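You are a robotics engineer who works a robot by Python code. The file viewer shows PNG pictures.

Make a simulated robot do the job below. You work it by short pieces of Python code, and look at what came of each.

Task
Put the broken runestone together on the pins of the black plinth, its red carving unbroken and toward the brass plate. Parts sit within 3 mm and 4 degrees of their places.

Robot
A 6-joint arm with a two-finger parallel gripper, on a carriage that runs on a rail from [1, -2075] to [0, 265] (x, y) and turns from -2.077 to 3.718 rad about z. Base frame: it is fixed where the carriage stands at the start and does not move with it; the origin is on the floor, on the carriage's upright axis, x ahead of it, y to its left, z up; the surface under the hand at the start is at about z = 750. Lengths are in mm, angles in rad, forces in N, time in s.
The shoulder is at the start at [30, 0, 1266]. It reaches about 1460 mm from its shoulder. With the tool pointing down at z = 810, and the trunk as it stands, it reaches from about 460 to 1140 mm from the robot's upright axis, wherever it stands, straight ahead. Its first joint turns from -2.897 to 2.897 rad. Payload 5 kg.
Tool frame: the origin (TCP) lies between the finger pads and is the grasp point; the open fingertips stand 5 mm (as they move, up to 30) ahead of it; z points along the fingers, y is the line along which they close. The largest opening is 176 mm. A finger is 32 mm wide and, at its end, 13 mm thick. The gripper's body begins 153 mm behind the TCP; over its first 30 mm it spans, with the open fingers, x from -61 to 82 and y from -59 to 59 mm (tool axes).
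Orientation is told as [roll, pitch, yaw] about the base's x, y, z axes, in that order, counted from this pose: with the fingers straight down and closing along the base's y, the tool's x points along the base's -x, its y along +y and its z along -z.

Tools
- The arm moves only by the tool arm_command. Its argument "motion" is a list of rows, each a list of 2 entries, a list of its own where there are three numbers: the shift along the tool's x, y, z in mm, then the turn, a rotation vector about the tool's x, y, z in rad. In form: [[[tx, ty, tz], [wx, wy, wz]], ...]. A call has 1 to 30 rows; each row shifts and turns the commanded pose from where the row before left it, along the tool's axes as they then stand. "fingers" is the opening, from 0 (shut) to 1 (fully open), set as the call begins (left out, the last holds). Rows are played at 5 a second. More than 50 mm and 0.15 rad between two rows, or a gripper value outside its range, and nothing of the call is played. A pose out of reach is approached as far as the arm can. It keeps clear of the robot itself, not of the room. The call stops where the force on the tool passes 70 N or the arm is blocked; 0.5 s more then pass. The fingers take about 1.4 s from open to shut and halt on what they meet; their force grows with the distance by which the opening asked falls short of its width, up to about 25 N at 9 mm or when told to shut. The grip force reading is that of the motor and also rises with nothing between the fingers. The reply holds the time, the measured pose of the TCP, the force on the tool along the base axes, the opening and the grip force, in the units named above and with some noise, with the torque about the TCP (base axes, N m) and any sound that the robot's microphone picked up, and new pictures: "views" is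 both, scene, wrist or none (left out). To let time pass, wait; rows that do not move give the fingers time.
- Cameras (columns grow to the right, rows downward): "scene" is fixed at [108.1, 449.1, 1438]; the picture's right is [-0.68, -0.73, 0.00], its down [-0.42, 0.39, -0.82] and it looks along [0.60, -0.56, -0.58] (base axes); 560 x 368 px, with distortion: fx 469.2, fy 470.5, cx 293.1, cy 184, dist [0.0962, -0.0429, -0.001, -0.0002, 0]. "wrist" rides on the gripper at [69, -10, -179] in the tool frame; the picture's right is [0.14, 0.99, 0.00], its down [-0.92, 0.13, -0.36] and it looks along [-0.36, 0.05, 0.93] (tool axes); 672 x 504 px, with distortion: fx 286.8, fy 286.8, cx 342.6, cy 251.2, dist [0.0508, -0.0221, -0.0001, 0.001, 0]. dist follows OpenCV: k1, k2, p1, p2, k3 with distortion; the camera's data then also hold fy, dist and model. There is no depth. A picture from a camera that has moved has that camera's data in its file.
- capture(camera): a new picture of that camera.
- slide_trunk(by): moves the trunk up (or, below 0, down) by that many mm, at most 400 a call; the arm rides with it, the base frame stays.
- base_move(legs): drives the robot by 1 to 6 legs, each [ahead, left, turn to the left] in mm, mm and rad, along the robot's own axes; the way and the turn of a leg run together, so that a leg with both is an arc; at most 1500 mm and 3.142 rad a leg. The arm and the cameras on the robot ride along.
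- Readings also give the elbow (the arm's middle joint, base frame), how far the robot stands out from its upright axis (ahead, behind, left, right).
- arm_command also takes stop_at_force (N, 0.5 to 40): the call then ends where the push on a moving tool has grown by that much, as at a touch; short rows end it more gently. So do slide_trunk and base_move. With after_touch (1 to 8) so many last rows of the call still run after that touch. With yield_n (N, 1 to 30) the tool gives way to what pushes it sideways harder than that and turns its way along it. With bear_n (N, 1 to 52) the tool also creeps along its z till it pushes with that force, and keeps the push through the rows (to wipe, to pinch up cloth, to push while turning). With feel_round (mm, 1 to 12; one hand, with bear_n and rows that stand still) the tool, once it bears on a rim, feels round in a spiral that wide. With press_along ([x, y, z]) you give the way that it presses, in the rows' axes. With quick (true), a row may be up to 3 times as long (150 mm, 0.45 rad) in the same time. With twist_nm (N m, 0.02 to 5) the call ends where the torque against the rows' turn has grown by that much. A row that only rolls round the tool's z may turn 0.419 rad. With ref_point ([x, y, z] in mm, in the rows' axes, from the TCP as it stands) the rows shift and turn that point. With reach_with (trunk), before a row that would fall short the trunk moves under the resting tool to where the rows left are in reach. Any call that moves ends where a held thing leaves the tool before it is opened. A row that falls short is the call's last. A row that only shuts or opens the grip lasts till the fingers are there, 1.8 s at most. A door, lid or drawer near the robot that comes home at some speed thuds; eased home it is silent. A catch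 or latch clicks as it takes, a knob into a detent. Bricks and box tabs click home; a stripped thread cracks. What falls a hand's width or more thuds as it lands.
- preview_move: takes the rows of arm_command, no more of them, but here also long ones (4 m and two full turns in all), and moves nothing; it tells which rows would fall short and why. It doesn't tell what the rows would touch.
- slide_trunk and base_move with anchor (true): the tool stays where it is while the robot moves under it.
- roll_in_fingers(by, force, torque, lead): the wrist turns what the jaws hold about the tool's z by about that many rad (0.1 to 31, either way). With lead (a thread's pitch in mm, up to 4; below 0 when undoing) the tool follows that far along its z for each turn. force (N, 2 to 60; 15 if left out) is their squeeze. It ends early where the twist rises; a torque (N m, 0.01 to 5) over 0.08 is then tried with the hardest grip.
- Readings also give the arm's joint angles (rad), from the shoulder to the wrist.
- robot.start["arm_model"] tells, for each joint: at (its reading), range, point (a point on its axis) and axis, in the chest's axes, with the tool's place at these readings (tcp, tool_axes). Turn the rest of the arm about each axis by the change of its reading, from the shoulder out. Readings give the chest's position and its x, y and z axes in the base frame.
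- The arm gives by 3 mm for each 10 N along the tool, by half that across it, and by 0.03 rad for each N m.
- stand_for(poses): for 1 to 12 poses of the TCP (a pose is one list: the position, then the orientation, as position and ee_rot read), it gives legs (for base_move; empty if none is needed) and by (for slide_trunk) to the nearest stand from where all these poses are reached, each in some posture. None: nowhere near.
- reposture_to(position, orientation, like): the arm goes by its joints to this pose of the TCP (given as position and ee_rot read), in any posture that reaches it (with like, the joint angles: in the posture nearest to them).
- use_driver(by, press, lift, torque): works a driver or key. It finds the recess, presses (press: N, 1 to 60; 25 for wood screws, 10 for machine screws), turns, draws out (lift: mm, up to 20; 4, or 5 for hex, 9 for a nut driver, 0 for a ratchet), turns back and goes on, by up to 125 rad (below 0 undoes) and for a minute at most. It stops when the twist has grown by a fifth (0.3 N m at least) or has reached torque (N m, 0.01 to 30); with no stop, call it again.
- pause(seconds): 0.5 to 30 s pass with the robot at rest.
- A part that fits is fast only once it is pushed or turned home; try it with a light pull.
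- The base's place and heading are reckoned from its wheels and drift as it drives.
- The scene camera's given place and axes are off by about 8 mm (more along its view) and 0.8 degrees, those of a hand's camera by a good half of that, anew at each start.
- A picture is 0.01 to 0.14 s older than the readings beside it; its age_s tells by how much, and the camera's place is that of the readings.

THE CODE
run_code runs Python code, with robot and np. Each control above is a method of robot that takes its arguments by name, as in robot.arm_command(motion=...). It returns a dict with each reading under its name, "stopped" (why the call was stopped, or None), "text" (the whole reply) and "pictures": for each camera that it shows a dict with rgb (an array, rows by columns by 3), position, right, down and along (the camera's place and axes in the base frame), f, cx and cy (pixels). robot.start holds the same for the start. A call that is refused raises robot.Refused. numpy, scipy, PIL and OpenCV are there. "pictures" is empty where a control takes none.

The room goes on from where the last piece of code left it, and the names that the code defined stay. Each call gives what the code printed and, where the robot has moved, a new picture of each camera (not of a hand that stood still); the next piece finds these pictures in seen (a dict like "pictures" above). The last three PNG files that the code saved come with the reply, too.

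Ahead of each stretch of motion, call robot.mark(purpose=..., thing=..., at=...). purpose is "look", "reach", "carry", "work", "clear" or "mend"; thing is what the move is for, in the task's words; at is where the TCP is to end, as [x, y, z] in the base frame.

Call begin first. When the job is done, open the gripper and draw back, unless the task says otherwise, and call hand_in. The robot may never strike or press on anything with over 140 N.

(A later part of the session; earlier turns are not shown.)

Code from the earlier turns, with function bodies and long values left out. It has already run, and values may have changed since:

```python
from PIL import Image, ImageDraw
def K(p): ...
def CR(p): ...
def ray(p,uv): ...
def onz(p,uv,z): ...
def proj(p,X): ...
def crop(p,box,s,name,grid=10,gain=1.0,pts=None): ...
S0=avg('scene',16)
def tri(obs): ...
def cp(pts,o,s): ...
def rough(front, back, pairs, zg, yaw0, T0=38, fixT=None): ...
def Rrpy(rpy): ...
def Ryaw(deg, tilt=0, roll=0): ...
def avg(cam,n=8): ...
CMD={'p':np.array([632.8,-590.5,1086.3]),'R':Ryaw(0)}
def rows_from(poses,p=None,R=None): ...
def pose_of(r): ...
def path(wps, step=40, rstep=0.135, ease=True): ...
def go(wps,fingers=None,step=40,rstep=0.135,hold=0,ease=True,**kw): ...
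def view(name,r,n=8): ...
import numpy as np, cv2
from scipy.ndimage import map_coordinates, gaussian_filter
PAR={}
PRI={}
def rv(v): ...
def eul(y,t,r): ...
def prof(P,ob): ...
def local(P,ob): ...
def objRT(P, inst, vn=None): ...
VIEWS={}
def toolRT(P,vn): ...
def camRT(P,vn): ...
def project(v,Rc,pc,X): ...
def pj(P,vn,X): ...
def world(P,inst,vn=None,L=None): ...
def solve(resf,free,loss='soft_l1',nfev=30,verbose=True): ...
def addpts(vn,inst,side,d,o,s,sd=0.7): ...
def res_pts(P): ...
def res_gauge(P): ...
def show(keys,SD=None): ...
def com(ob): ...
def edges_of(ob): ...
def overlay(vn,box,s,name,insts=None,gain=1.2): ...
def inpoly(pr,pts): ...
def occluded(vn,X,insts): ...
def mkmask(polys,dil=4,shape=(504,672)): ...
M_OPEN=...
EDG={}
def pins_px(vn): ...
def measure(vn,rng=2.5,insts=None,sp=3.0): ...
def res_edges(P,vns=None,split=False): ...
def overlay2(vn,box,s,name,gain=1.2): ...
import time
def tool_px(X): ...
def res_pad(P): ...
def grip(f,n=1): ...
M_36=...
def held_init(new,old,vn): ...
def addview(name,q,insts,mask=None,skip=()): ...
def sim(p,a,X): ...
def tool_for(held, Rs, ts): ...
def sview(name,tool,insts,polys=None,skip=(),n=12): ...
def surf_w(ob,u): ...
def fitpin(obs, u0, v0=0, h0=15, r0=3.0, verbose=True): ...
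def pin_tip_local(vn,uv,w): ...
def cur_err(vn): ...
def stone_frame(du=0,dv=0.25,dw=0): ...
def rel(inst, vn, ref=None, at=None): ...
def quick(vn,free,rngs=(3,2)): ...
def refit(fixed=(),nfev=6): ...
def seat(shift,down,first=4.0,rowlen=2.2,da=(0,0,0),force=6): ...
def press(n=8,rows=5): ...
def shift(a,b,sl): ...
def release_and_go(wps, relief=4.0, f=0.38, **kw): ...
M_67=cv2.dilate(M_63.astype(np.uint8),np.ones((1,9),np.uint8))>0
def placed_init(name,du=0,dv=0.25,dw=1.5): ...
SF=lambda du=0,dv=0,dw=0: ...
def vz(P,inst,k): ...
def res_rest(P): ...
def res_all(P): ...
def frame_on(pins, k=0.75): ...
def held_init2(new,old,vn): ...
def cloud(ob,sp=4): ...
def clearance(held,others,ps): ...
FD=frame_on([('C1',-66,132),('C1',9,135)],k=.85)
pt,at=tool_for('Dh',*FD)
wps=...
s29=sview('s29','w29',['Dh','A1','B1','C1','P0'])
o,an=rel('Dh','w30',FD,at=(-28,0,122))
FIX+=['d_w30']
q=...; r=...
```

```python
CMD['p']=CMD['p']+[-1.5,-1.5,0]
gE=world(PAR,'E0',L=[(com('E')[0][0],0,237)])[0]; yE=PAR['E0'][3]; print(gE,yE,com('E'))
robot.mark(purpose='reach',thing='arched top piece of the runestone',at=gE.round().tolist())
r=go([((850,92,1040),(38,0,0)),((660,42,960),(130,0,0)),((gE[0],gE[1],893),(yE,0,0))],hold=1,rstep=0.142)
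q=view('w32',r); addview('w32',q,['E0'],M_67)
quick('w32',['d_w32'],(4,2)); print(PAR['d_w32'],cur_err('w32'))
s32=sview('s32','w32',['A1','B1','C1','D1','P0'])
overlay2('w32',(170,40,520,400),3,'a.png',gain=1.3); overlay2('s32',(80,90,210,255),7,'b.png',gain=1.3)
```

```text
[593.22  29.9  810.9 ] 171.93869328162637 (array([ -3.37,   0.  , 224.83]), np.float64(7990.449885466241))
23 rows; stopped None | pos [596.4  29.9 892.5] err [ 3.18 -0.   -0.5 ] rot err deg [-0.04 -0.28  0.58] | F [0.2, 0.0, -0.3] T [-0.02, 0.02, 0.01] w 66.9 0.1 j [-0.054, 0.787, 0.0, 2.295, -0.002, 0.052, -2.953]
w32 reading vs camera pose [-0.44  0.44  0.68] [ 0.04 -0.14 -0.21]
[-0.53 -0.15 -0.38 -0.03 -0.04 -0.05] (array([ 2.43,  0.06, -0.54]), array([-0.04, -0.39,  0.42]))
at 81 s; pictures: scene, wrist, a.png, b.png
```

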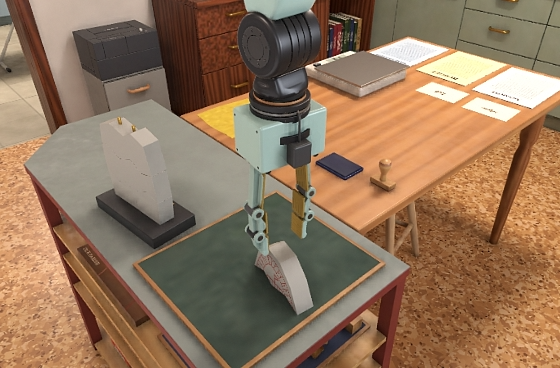

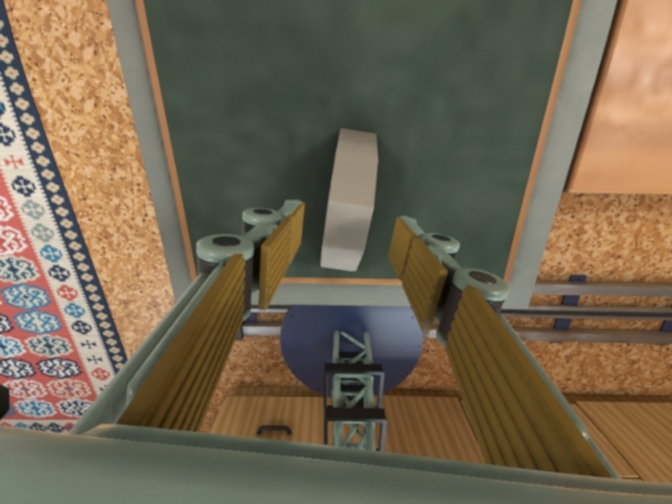

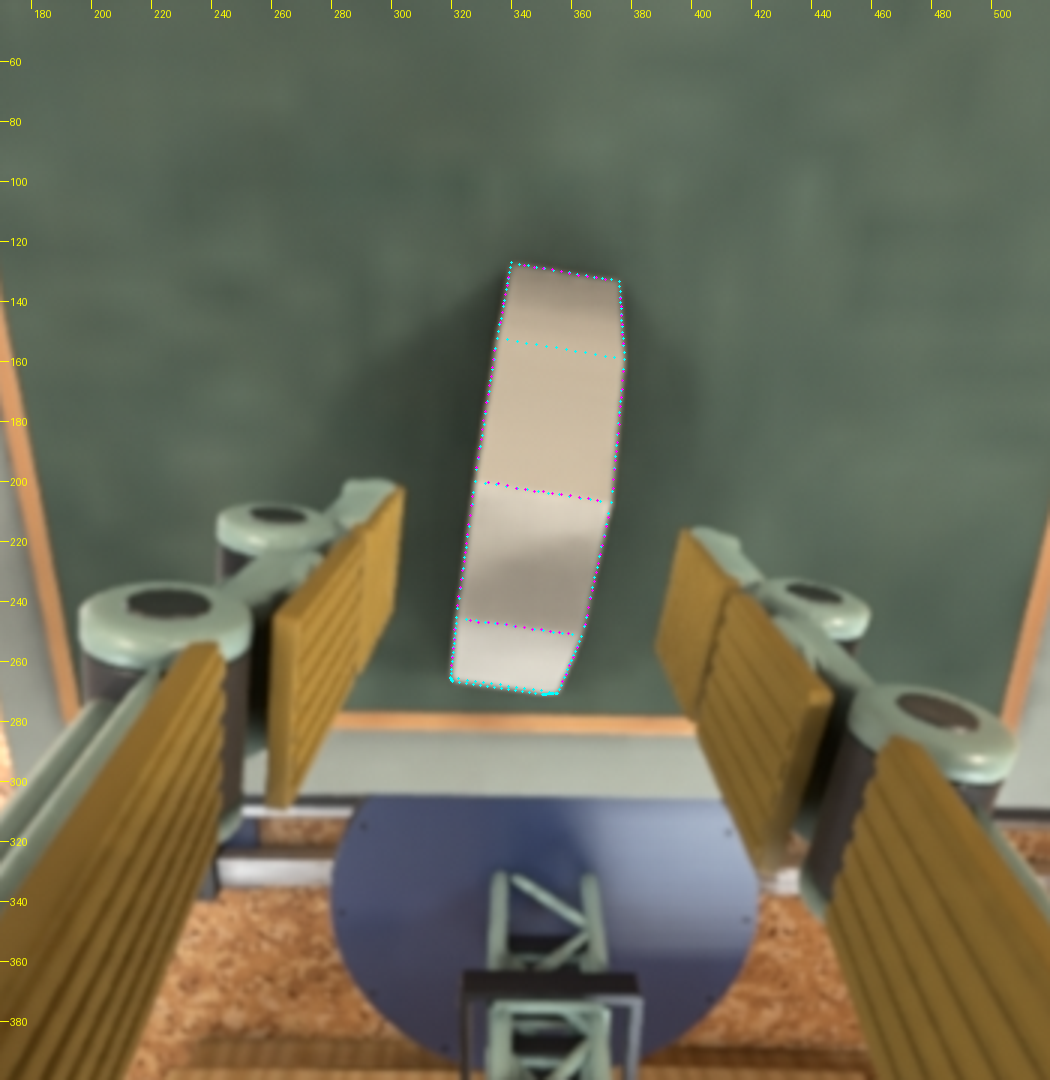

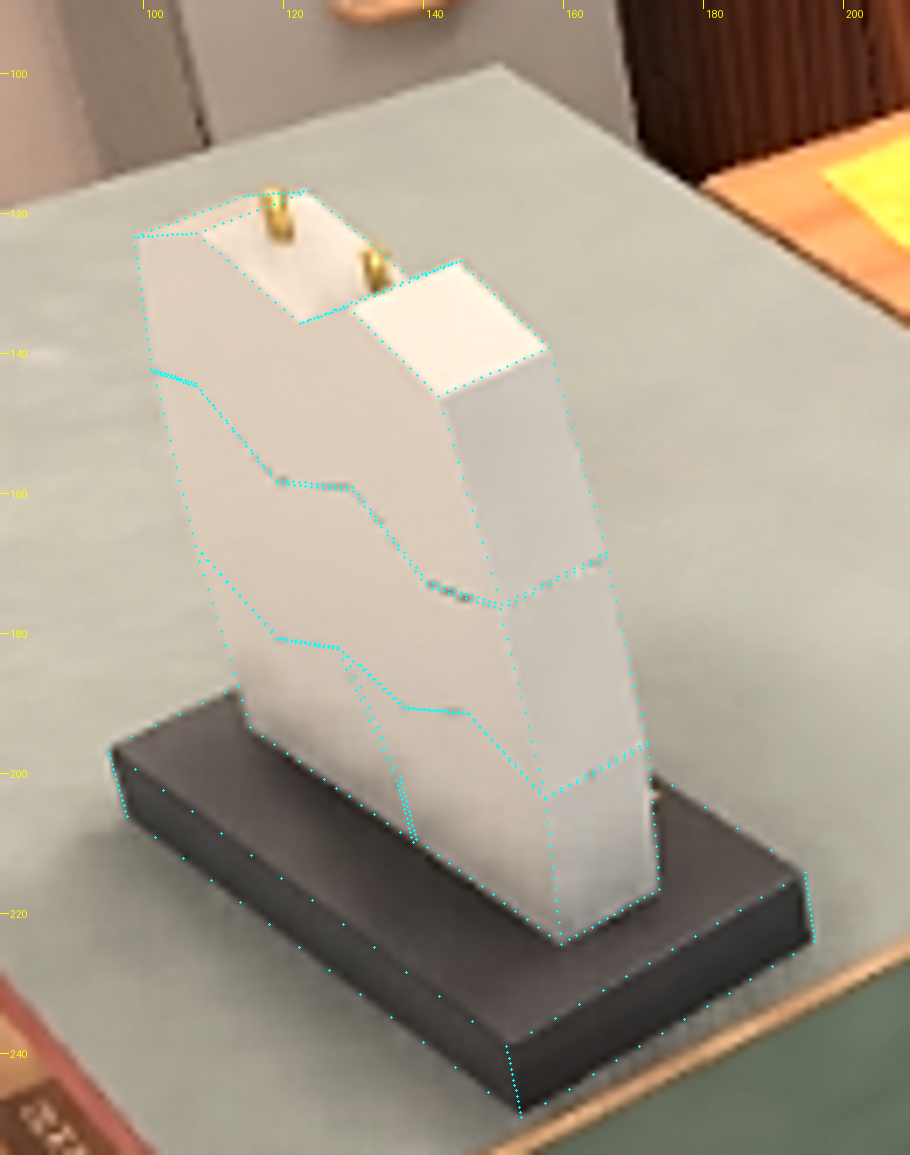

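```python
s32['skip']=('P0',); measure('s32',1.5); measure('w31',2)
t=time.time(); SD=refit(FIX,4); print(time.time()-t); show(['mount','C1','D1','E0','d_w32'],SD)
for k,c in (('A1',(45,0,0)),('B1',(-45,0,0)),('C1',(0,0,95)),('D1',(0,0,160))): print(k,rel(k,None,SF(),at=c))
gE=world(PAR,'E0',L=[(com('E')[0][0],0,237)])[0]; yE=PAR['E0'][3]; e,er=cur_err('w32'); print(gE,e,er)
r=go([(gE-e*[.7,.7,.5],(yE-er[2]*.8,0,0))],step=24,hold=1)
q=view('w33',r); addview('w33',q,['E0'],M_67)
quick('w33',['d_w33'],(4,2)); Rt,pt=toolRT(PAR,'w33'); R,t=objRT(PAR,'E0'); loc=R.T@(pt-t); print('TCP in piece',loc,cur_err('w33'))
if abs(loc[1])<2.5 and r['stopped'] is None:
    r=grip(0.0); q=view('w34',r); addview('w34',q,['Eh'],M_36)
    c,y,tl,ro=held_init2('Eh','E0','w33')
    PAR['Eh']=np.array([c[0],0.3,c[2],0,tl,0]); PRI['Eh']=(PAR['Eh'].copy(),np.array([1,.5,1,.25,.5,.25]))
    quick('w34',['Eh']); print(PAR['Eh'])
    overlay2('w34',(200,60,500,400),3.5,'a.png',gain=1.3)
```

```text
cost 864.4 n 9682
64.29598307609558
mount [-6.7  -1.6   3.28  0.32 -0.38 -0.5 ] ('+-', array([0.16, 0.14, 0.66, 0.03, 0.03, 0.03]))
C1 [964.36 117.28 876.87   6.48   0.25  -0.11] ('+-', array([0.22, 0.16, 0.68, 0.06, 0.13, 0.07]))
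D1 [963.82 117.44 948.47   6.74   0.32  -0.03] ('+-', array([0.38, 0.23, 0.73, 0.1 , 0.18, 0.14]))
E0 [589.61  30.42 808.87 171.95  -1.82  -0.12] ('+-', array([0.46, 0.18, 0.73, 0.06, 0.17, 0.04]))
d_w32 [-0.54 -0.18 -0.39 -0.03 -0.04 -0.05] ('+-', array([0.23, 0.2 , 0.33, 0.09, 0.09, 0.08]))
A1 (array([ 0.39,  0.02, -1.1 ]), array([ 0.39, -0.03, -0.05]))
B1 (array([-0.65, -0.6 , -0.02]), array([-0.3 , -0.02,  0.05]))
C1 (array([ 0.56, -0.09, -0.4 ]), array([ 0.38,  0.24, -0.11]))
D1 (array([0.  , 0.12, 1.2 ]), array([ 0.64,  0.32, -0.03]))
[593.27  29.9  810.75] [ 2.42  0.04 -0.55] [-0.04 -0.4   0.43]
6 rows; stopped None | pos [594.3  29.6 811.1] err [ 2.72 -0.27  0.07] rot err deg [-0.08 -0.16  0.22] | F [0.8, 0.9, 0.7] T [0.01, -0.04, 0.03] w 66.9 0.0 j [-0.052, 0.935, 0.0, 2.272, -0.009, -0.066, -2.937]
w33 reading vs camera pose [-0.93  0.39  0.6 ] [ 0.21  0.08 -0.14]
TCP in piece [ -3.71   0.43 237.04] (array([ 1.71, -0.4 , -0.24]), array([ 0.06, -0.06,  0.07]))
stopped None pos [594.   29.3 810.9] err [ 2.42 -0.57 -0.13] rot err [-0.08 -0.16  0.22] F [-0.1, -1.0, 0.6] T [-0.14, 0.03, 0.0] w 36.1 24.2
w34 reading vs camera pose [-0.91  0.41  0.7 ] [ 0.16  0.08 -0.12]
Eh from the rest pose [ 3.78 -0.41 -1.92] 0.2747393352361296 -1.8671234377736672 -0.05512033772740282
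[ 3.59  0.26 -1.82  0.22 -1.82 -0.15]
at 84 s; pictures: scene, wrist, a.png
```

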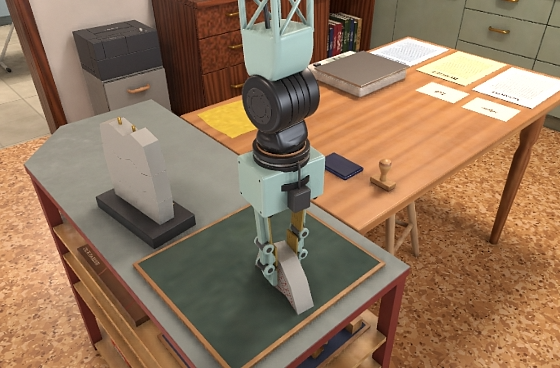

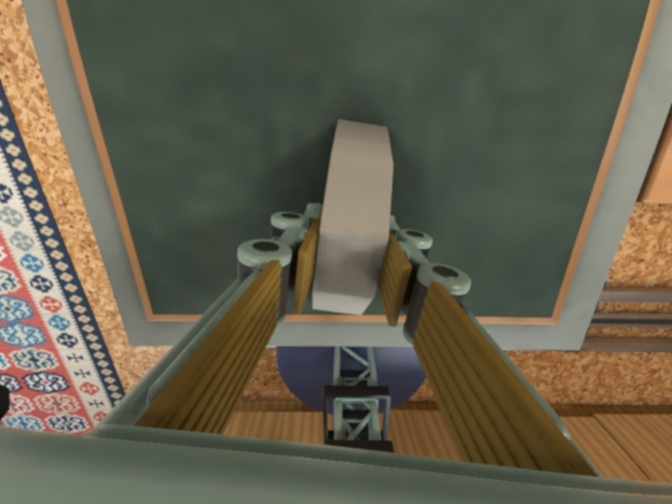

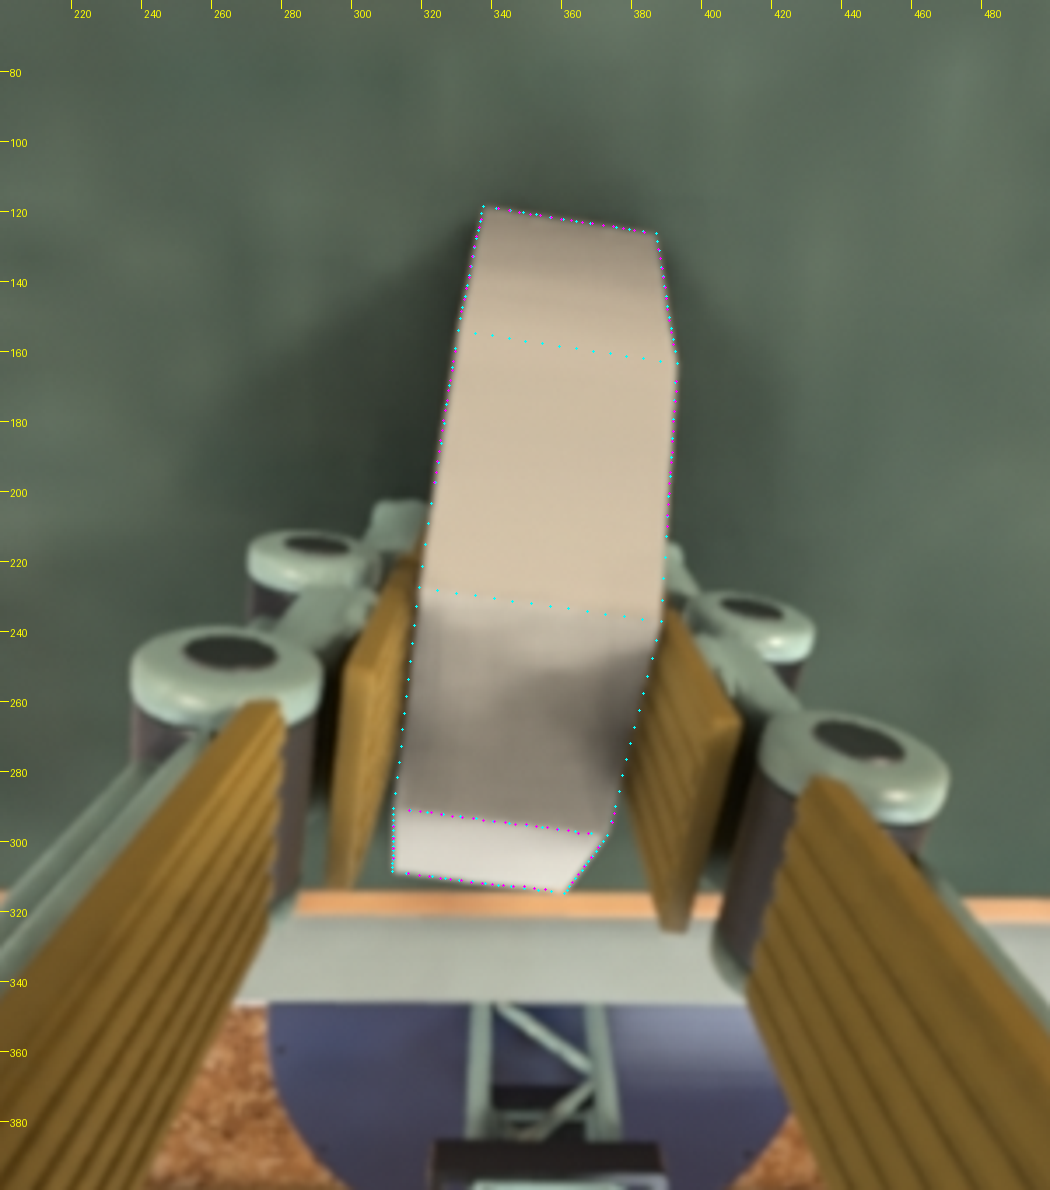

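```python
FE=frame_on([('D1',-27,205),('D1',21,207)],k=.85)
pt,at=tool_for('Eh',*FE); print(pt,at)
CMD['p']=CMD['p']+[1.0,-0.3,0]
p0=CMD['p'].copy(); y0=CMD['a'][0]; hov=pt+[0,0,24]
wps=[(p0+[0,0,45],(y0-2,0,0)),((660,55,965),(125,0,0)),((800,95,1070),(55,1,0)),((925,113,1080),(14,at[1],0)),(hov+[-2,0,14],(at[0],at[1],0)),(hov,(at[0],at[1],0))]
ps=path(wps,rstep=0.142); cl=clearance('Eh',['A1','B1','C1','D1','P0'],ps); print(len(ps),cl)
pv=robot.preview_move(motion=rows_from([(p,Ryaw(*a)) for p,a in ps]))['text']; print(pv)
if min(cl[:-3])>25 and 'every row is in reach' in pv:
    robot.mark(purpose='carry',thing='arched top piece onto the pins of the sail piece',at=pt.round().tolist())
    r=go(wps,hold=2,rstep=0.142)
    q=view('w35',r); addview('w35',q,['Eh','A1','B1','C1','D1','P0'],M_36)
    quick('w35',['d_w35'],(4,2)); print(PAR['d_w35'],cur_err('w35'),rel('Eh','w35',FE,at=(-3,0,192)))
    s35=sview('s35','w35',['Eh','A1','B1','C1','D1','P0'])
    overlay2('w35',(200,40,500,400),3,'a.png',gain=1.3); overlay2('s35',(75,55,205,255),6,'b.png',gain=1.3)
```

```text
pin offsets [array([ 0.25, -0.16,  1.34]), array([0.26, 0.38, 1.08])]
[ 960.54  116.81 1020.41] [ 6.43  1.83 -0.14]
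23 [193, 196, 195, 194, 193, 188, 183, 179, 177, 168, 156, 135, 112, 90, 71, 56, 47, 38, 35, 34, 36, 22, 8]
every row is in reach
25 rows; stopped None | pos [ 959.6  117.5 1042.5] err [-0.94  0.69 -1.91] rot err deg [0.06 0.01 0.05] | F [-1.0, 0.3, -3.7] T [-0.01, 0.02, 0.01] w 36.1 24.6 j [-0.126, 0.923, 0.0, 1.293, 0.003, 0.958, 0.009]
w35 reading vs camera pose [-0.53 -0.21 -0.54] [ 0.07  0.05 -0.07]
[-0.24  0.03 -0.01  0.    0.07 -0.  ] (array([-1.44,  0.61, -2.19]), array([0.09, 0.1 , 0.01])) (array([-1.44,  0.74, 21.8 ]), array([ 0.02,  0.09, -0.03]))
at 89 s; pictures: scene, wrist, a.png, b.png
```

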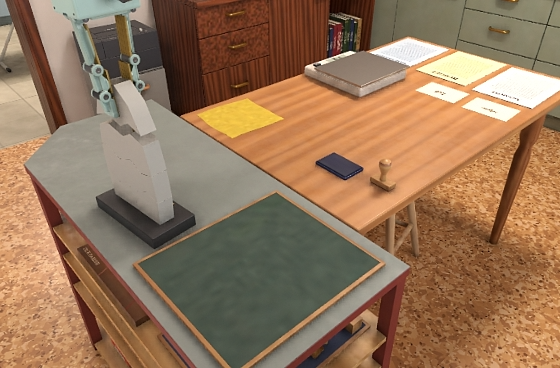

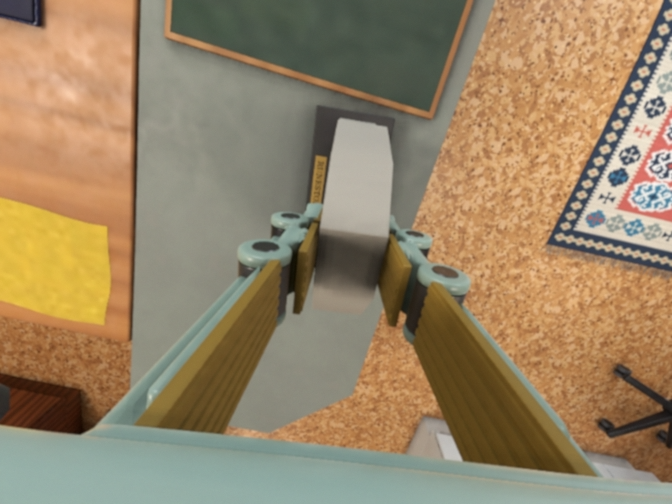

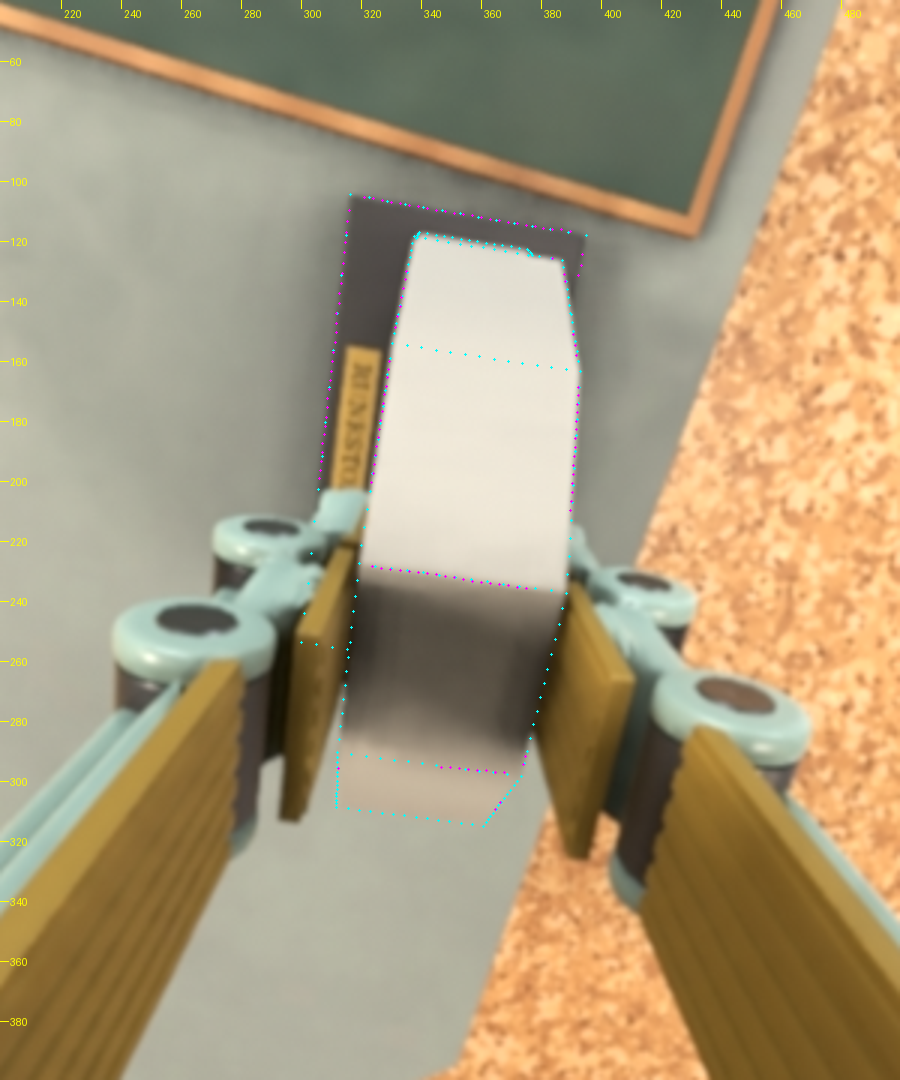

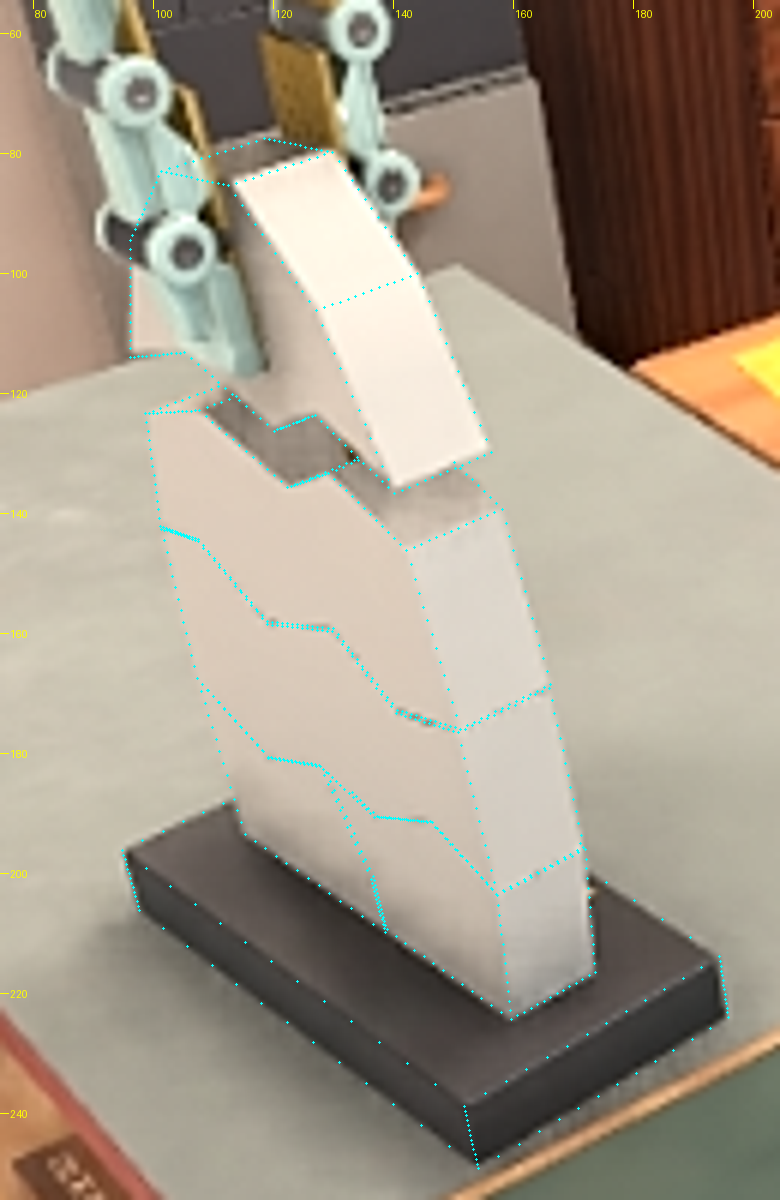

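```python
o,an=rel('Eh','w35',FE,at=(-3,0,192))
r=seat((-o[0]*.85,-o[1]*.6),o[2]+4,first=6,rowlen=2.4,da=(0,0,0))
q=view('w36',r); addview('w36',q,['Eh','A1','B1','C1','D1','P0'],M_36)
quick('w36',['d_w36']); print(PAR['d_w36'],rel('Eh','w36',FE,at=(-3,0,192))); EDG.pop('w36'); FIX+=['d_w36']
s36=sview('s36','w36',['Eh','A1','B1','C1','D1','P0'])
crop(s36,(75,55,205,255),6,'a.png',gain=1.3,grid=0)
```

```text
time_s: 92.2
position: [962.8, 118.0, 1020.8]
ee_rot: [0.002, 0.037, 0.113]
wrist_force: [0.0, 0.2, -3.3]
ft_torque: [-0.05, 0.03, -0.01]
gripper_width: 36.1
gripper_force: 24.6
joint angles: [-0.124, 0.948, 0.0, 1.288, 0.003, 0.942, 0.009]
elbow: [577.0, 69.7, 1608.5]
joints allow a turn about the tool's z of: [2.967, -2.967]
trunk travel left (down, up): [-233.0, 117.0]
robot x, y, heading: [0.2, 1.2, 0.003]
stands out: [1035.0, 247.0, 495.0, 2305.0]
chest position: [1.1, 0.1, 1266.4]
chest axes: [[1.0, 0.0, -0.0001], [0.0, 1.0, 0.0], [0.0001, 0.0, 1.0]]
stopped in row 11: the force on the tool changed by as much as was asked; the commanded pose now lies on the row's line, as far along as the tool got
nominal end [ 961.8   116.5  1018.61]
w36 reading vs camera pose [-1.03 -0.55  0.5 ] [0.05 0.   0.06]
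[-0.98 -0.31 -0.04 -0.05  0.    0.03] (array([0.59, 0.47, 0.6 ]), array([ 0.11,  0.29, -0.05]))
at 92 s; pictures: scene, wrist, a.png
```

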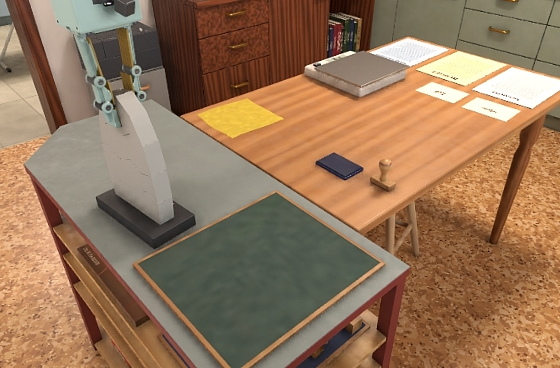

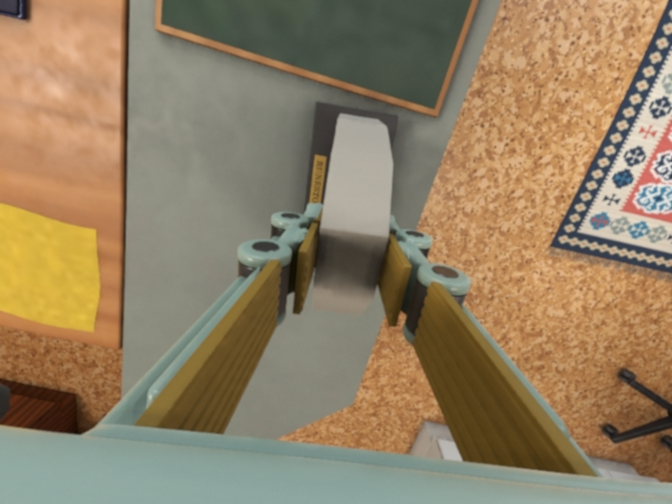

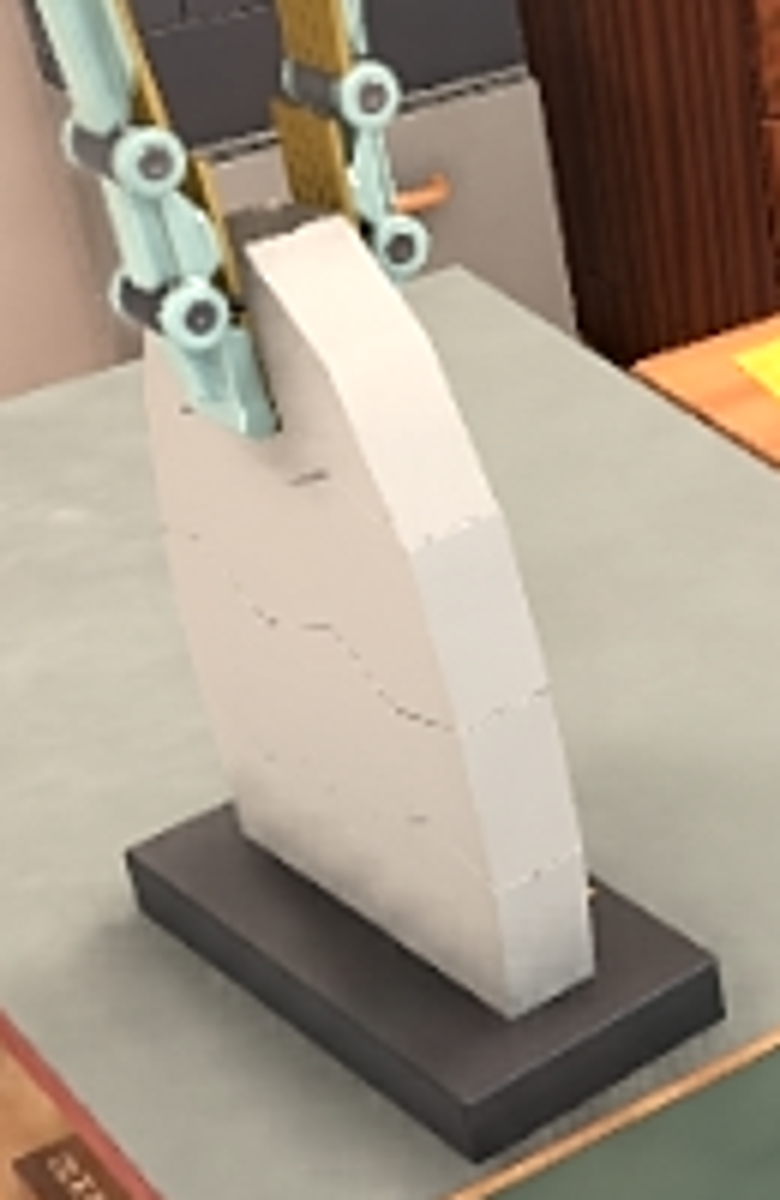

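```python
robot.mark(purpose='work',thing='arched top piece, pressed home on the pins',at=[962,117,1020])
r=robot.arm_command(motion=[[[0.5,-0.3,0],[0,0,0]]]+[[[0,0,0],[0,0,0]]]*3,bear_n=12,press_along=(CMD['R'].T@[0,0,-1]).tolist()); print(r['text'])
q=view('w37',r); addview('w37',q,['Eh','A1','B1','C1','D1','P0'],M_36)
quick('w37',['d_w37']); o,an=rel('Eh','w37',FE,at=(-3,0,192)); print(o,an); EDG.pop('w37'); FIX+=['d_w37']
if o[2]<1.5:
    CMD['p']=np.r_[CMD['p'][:2],r['position'][2]-5.5]; p0=CMD['p'].copy(); a0=CMD['a'][0]
    robot.mark(purpose='clear',thing='finished runestone',at=[975,-50,1115])
    r=release_and_go([(p0+[0,0,60],(a0,0,0)),(p0+[2,-25,100],(a0,0,0)),((975,-50,1120),(a0,0,0))],relief=5,f=1.0,step=36)
    placed_init('E1',0.5,0.6,3); PRI['E1'][1][4:]=[.4,.2]
    q=view('w38',r,12); addview('w38',q,['A1','B1','C1','D1','E1','P0'],M_OPEN)
    s38=sview('s38','w38',['A1','B1','C1','D1','E1','P0'],n=16)
    crop(q,(370,40,672,330),4,'a.png',gain=1.4,grid=0); crop(s38,(75,55,205,255),6,'b.png',gain=1.3,grid=0)
```

```text
time_s: 93.2
position: [962.8, 118.1, 1020.7]
ee_rot: [0.0, 0.037, 0.113]
wrist_force: [-1.9, -0.1, 8.1]
mean force: [-1.15, -0.31, 7.29]
ft_torque: [-0.1, 0.15, -0.04]
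gripper_width: 36.1
gripper_force: 25.1
joint angles: [-0.126, 0.949, 0.0, 1.286, 0.002, 0.944, 0.01]
elbow: [580.2, 68.7, 1607.5]
joints allow a turn about the tool's z of: [2.967, -2.967]
trunk travel left (down, up): [-233.0, 117.0]
robot x, y, heading: [0.2, 1.2, 0.003]
stands out: [1035.0, 247.0, 495.0, 2305.0]
chest position: [0.6, -0.0, 1266.5]
chest axes: [[1.0, 0.0, 0.0004], [0.0, 1.0, 0.0001], [-0.0004, -0.0001, 1.0]]
w37 reading vs camera pose [-0.95 -0.54  0.57] [0.08 0.02 0.05]
[0.6  0.48 0.5 ] [ 0.11  0.3  -0.16]
12 rows; stopped None | pos [ 975.1  -49.6 1120.4] err [0.1 0.4 0.4] rot err deg [0.06 0.01 0.16] | F [-0.4, -1.5, 0.7] w 176.3 j [0.052, 0.855, 0.0, 1.262, 0.003, 1.026, -0.169]
w38 reading vs camera pose [-2.6   0.02 -0.25] [ 0.02 -0.03  0.02]
at 96 s; pictures: scene, wrist, a.png, b.png
```

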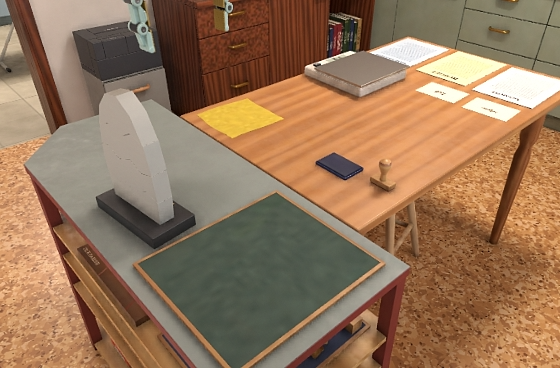

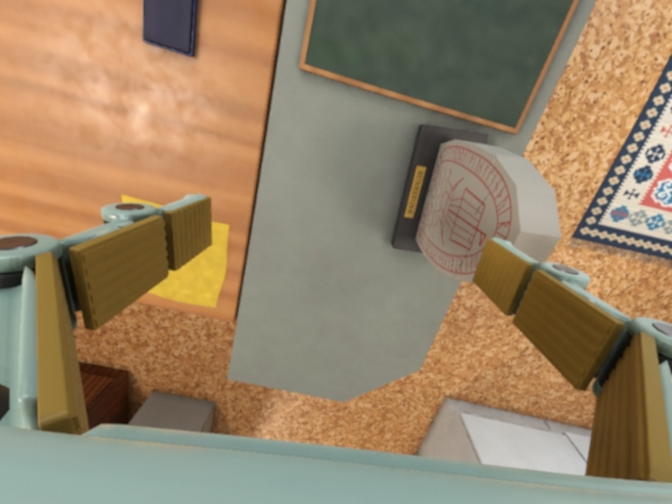

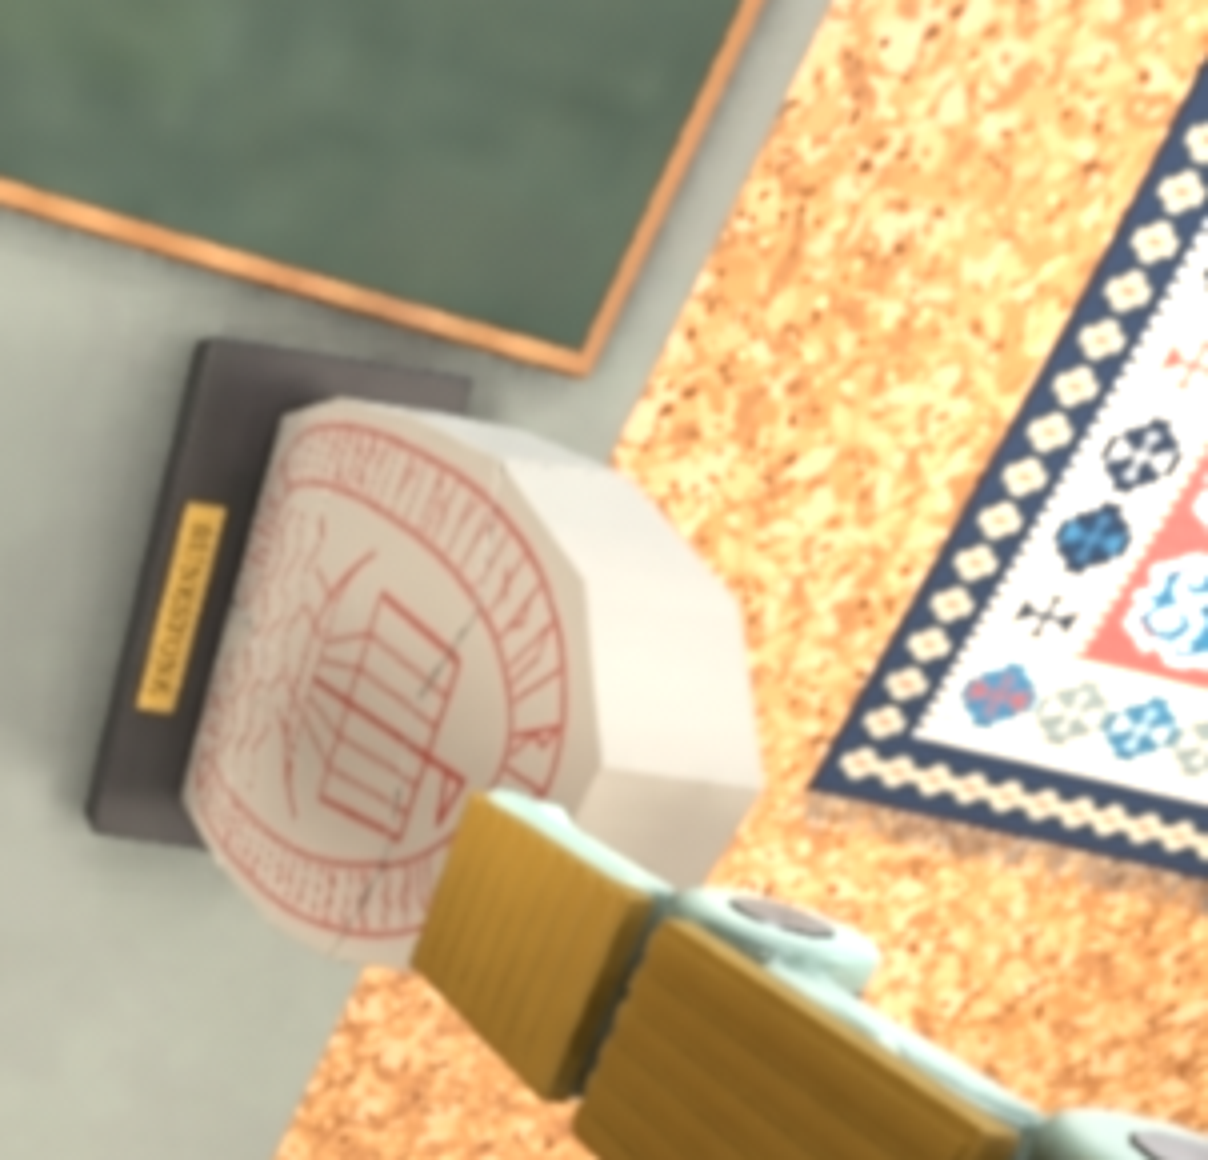

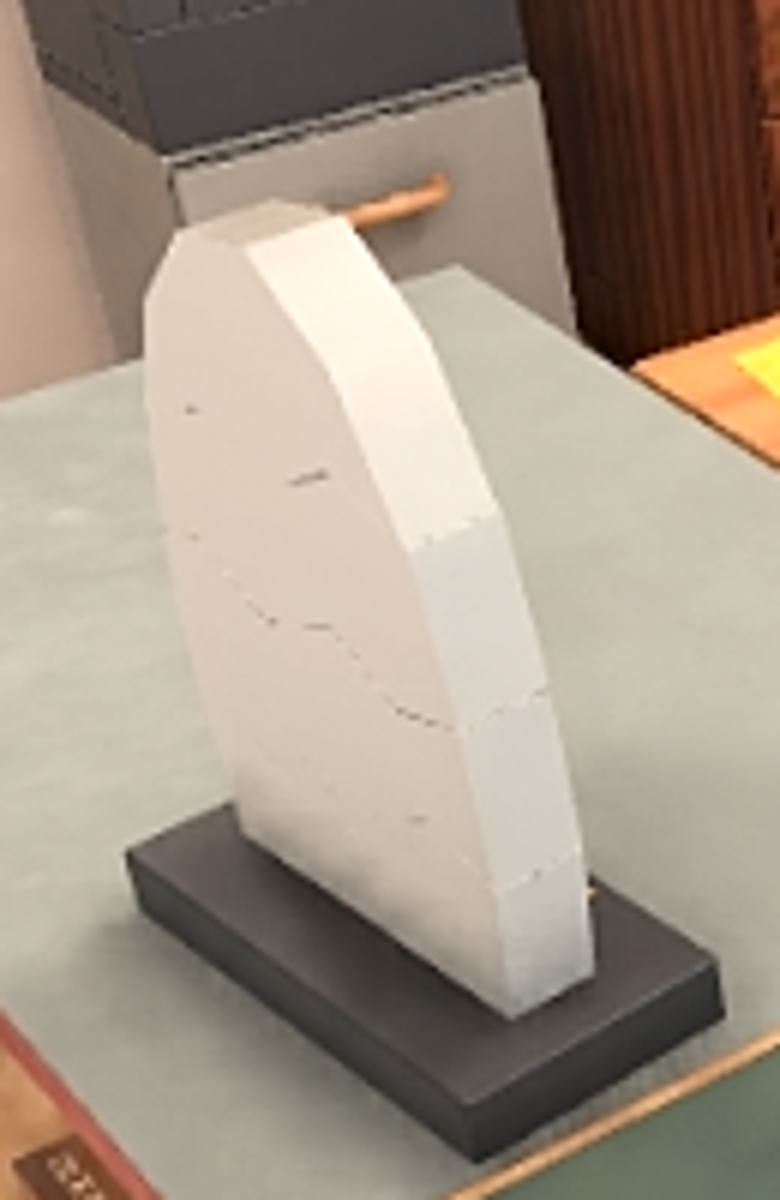

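```python
for rng in(3,2):
    measure('w38',rng); measure('s38',1.5)
    solve(lambda P:res_edges(P,['w38','s38']),['d_w38','E1'],loss='cauchy')
SD=refit(FIX,4)
zb=(vz(PAR,'A1','bm')+vz(PAR,'B1','bm'))/2; Rs,ts=SF(); ts=np.r_[ts[:2],zb]; print('plinth top',zb,'cart',vz(PAR,'A0','bm'))
for k in('A1','B1','C1','D1','E1'):
    o,an=rel(k,None,(Rs,ts),at=com(k[0])[0]); L=local(PAR,k[0]); worst=np.linalg.norm(world(PAR,k)-(L@Rs.T+ts),axis=1).max()
    print(k,o,round(float(np.linalg.norm(o)),2),an,'worst corner',round(float(worst),2),'sd',SD[k][:3])
print('plinth shift px',shift(S0,s38,np.s_[228:252,135:185]))
# front view of the carved face, unwarped from the wrist picture
uu,ww=np.meshgrid(np.arange(-105,105,.25),np.arange(285,-10,-.25)); X=np.stack([uu,np.full_like(uu,-18),ww],-1)@Rs.T+ts
uv=pj(PAR,'w38',X).astype(np.float32); Image.fromarray(np.clip(cv2.remap(VIEWS['w38']['rgb'].astype(np.float32),uv[...,0],uv[...,1],cv2.INTER_CUBIC)*1.4,0,255).astype(np.uint8)).save('a.png')
d=np.abs(s38['rgb']-S0['rgb']).mean(-1); Image.fromarray(np.clip(d*4,0,255).astype(np.uint8)).resize((1120,736)).save('b.png')
```

```text
cost 99.6 n 365
cost 47.8 n 370
cost 925.9 n 10476
plinth top 781.6500768318818 cart 751.9376124430373
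A1 [ 0.4   0.03 -0.51] 0.65 [ 0.39 -0.02 -0.06] worst corner 0.82 sd [0.17 0.15 0.58]
B1 [-0.61 -0.62  0.52] 1.01 [-0.29 -0.01  0.05] worst corner 1.29 sd [0.19 0.13 0.57]
C1 [ 0.57 -0.02  0.14] 0.59 [ 0.39  0.23 -0.11] worst corner 1.15 sd [0.21 0.15 0.57]
D1 [ 0.42 -0.05  1.61] 1.66 [ 0.64  0.3  -0.04] worst corner 2.31 sd [0.32 0.21 0.62]
E1 [1.48 0.41 2.38] 2.84 [ 0.66  0.02 -0.04] worst corner 3.17 sd [0.44 0.26 0.62]
plinth shift px (array([0.01, 0.01], dtype=float32), 0.975)
at 96 s; pictures: a.png, b.png
```

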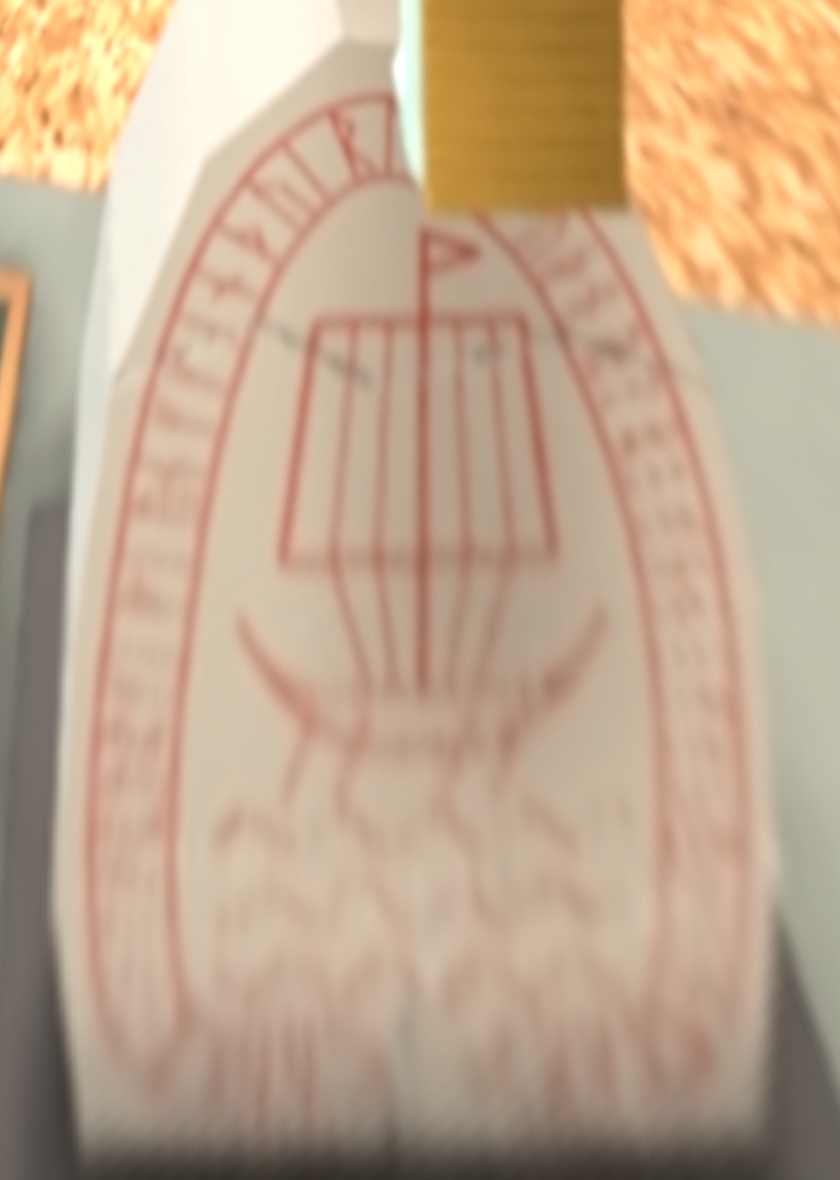

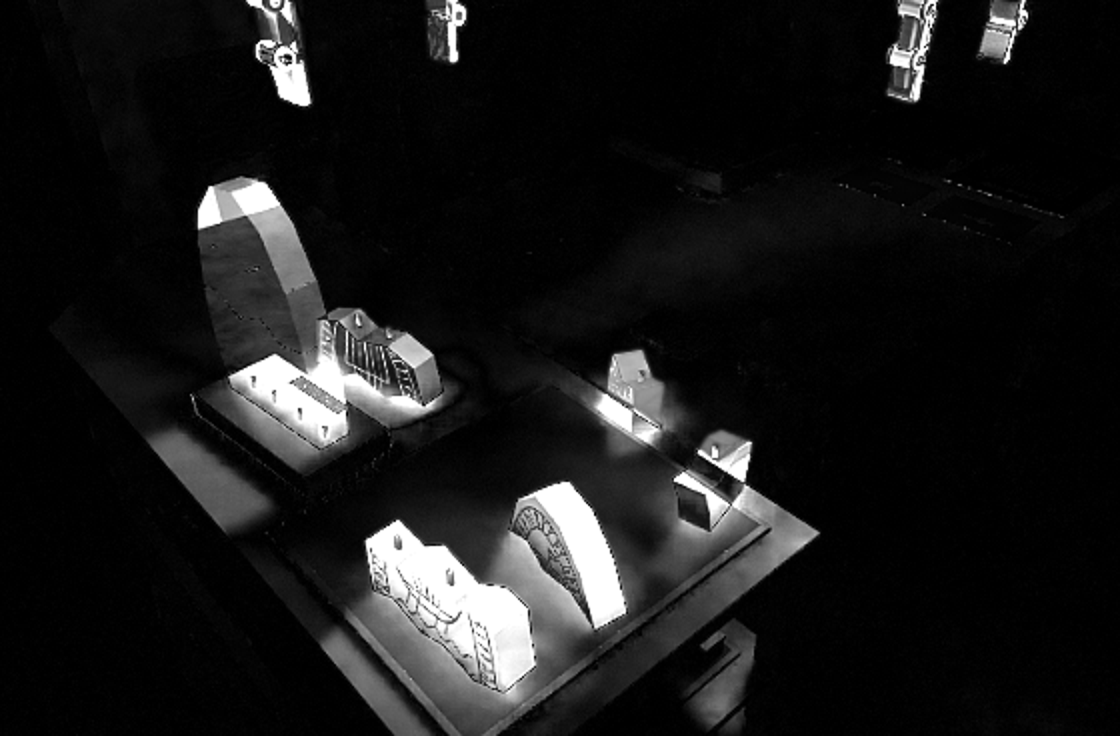

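```python
crop(s38,(92,110,180,215),13,'a.png',gain=1.3,grid=10)
def unwarp(vn,v,us,ws,frame):
    uu,ww=np.meshgrid(us,ws); X=np.stack([uu,np.full_like(uu,v),ww],-1)@frame[0].T+frame[1]
    uv=pj(PAR,vn,X); return np.stack([map_coordinates(VIEWS[vn]['rgb'][...,c],[uv[...,1],uv[...,0]],order=3) for c in range(3)],-1)
FR=(Rs,ts)
# seam darkness on the back, in mm of full black
lum=s38['rgb'].mean(-1)
for L,n,dz in(('p',6,0),('q',6,.8),('r',5,2)):
    out=[]
    for i in range(n-1):
        a,b=PAR[L+str(i)],PAR[L+str(i+1)]; t=np.linspace(.15,.85,40)[:,None]; c=a+t*(b-a); dw=np.arange(-9,9.01,.25)
        X=np.stack([np.repeat(c[:,0:1],len(dw),1),np.full((40,len(dw)),18),c[:,1:2]+dw+dz],-1)@Rs.T+ts
        uv=pj(PAR,'s38',X); pf=map_coordinates(lum,[uv[...,1],uv[...,0]],order=1).mean(0)
        e=abs(dw)>6; bg=np.polyval(np.polyfit(dw[e],pf[e],1),dw); d=1-pf/bg
        out.append((round(float((b[1]-a[1])/(b[0]-a[0])),2),round(float(d[~e].sum()*.25),2),round(float(d.max()),2)))
    print(L,'(slope, dark mm, peak)',out)
# carved lines across the joints
us=np.arange(-100,100,.2); ws=np.arange(250,40,-1.); U=unwarp('w38',-18,us,ws,FR); red=(U[...,0]-U[...,1])/U.mean(-1)
def track(u0,w0,w1,hw=4):
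    out=[];u=u0
    for w in np.arange(w0,w1,2):
        row=red[np.argmin(abs(ws-w))]
        for _ in range(3):
            m=abs(us-u)<hw; x=row[m]-row[m].min(); x=np.clip(x-.4*x.max(),0,None); u=(x*us[m]).sum()/x.sum()
        out.append((w,u))
    return np.array(out)
m=track(1,112,228); print('mast',m[:,1])
import matplotlib; matplotlib.use('Agg'); import matplotlib.pyplot as plt
fig,ax=plt.subplots(5,1,figsize=(10,11))
for a,(nm,t,deg) in zip(ax,[('mast',m,1),('left outer',track(-82,70,222),5),('left inner',track(-62,70,215),5),('right inner',track(61,70,215),5),('right outer',track(81,70,215),5)]):
    a.plot(t[:,0],t[:,1]-(np.polyval(np.polyfit(t[:,0],t[:,1],deg),t[:,0]) if deg>1 else 0),'.-'); a.set_title(nm); a.grid()
    for Ln in 'CD':
        w=[surf_w(Ln,u) for u in t[:,1]]; a.axvline(t[np.argmin(abs(t[:,0]-w)),0],c='r')
plt.tight_layout(); plt.savefig('b.png')
```

```text
p (slope, dark mm, peak) [(0.41, -0.08, 0.0), (-0.42, 0.09, 0.03), (0.26, -0.01, 0.0), (-0.36, 0.03, 0.01), (0.44, 0.02, 0.0)]
q (slope, dark mm, peak) [(-0.24, 0.32, 0.1), (0.65, 0.09, 0.01), (-0.35, 0.12, 0.06), (0.55, 0.07, 0.02), (-0.19, 0.09, 0.03)]
r (slope, dark mm, peak) [(0.37, -0.03, 0.0), (-0.56, 0.58, 0.19), (0.26, 0.01, 0.0), (-0.38, 0.12, 0.05)]
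mast [0.85 0.74 0.65 0.6  0.56 0.54 0.55 0.56 0.56 0.55 0.57 0.59 0.58 0.56 0.51 0.48 0.5  0.61 0.7  0.7  0.65 0.62 0.59 0.57 0.56 0.57 0.58 0.57 0.58 0.59 0.6
 0.6  0.6  0.59 0.59 0.59 0.58 0.59 0.58 0.61 0.72 0.81 0.82 0.79 0.76 0.7  0.75 0.93 0.94 0.87 0.84 0.93 1.18 1.43 1.33 1.2  1.67 2.14]
Traceback (most recent call last):
  File "code50", line 29, in <module>
    import matplotlib; matplotlib.use('Agg'); import matplotlib.pyplot as plt
    ^^^^^^^^^^^^^^^^^
ModuleNotFoundError: No module named 'matplotlib'
at 96 s; pictures: a.png
```

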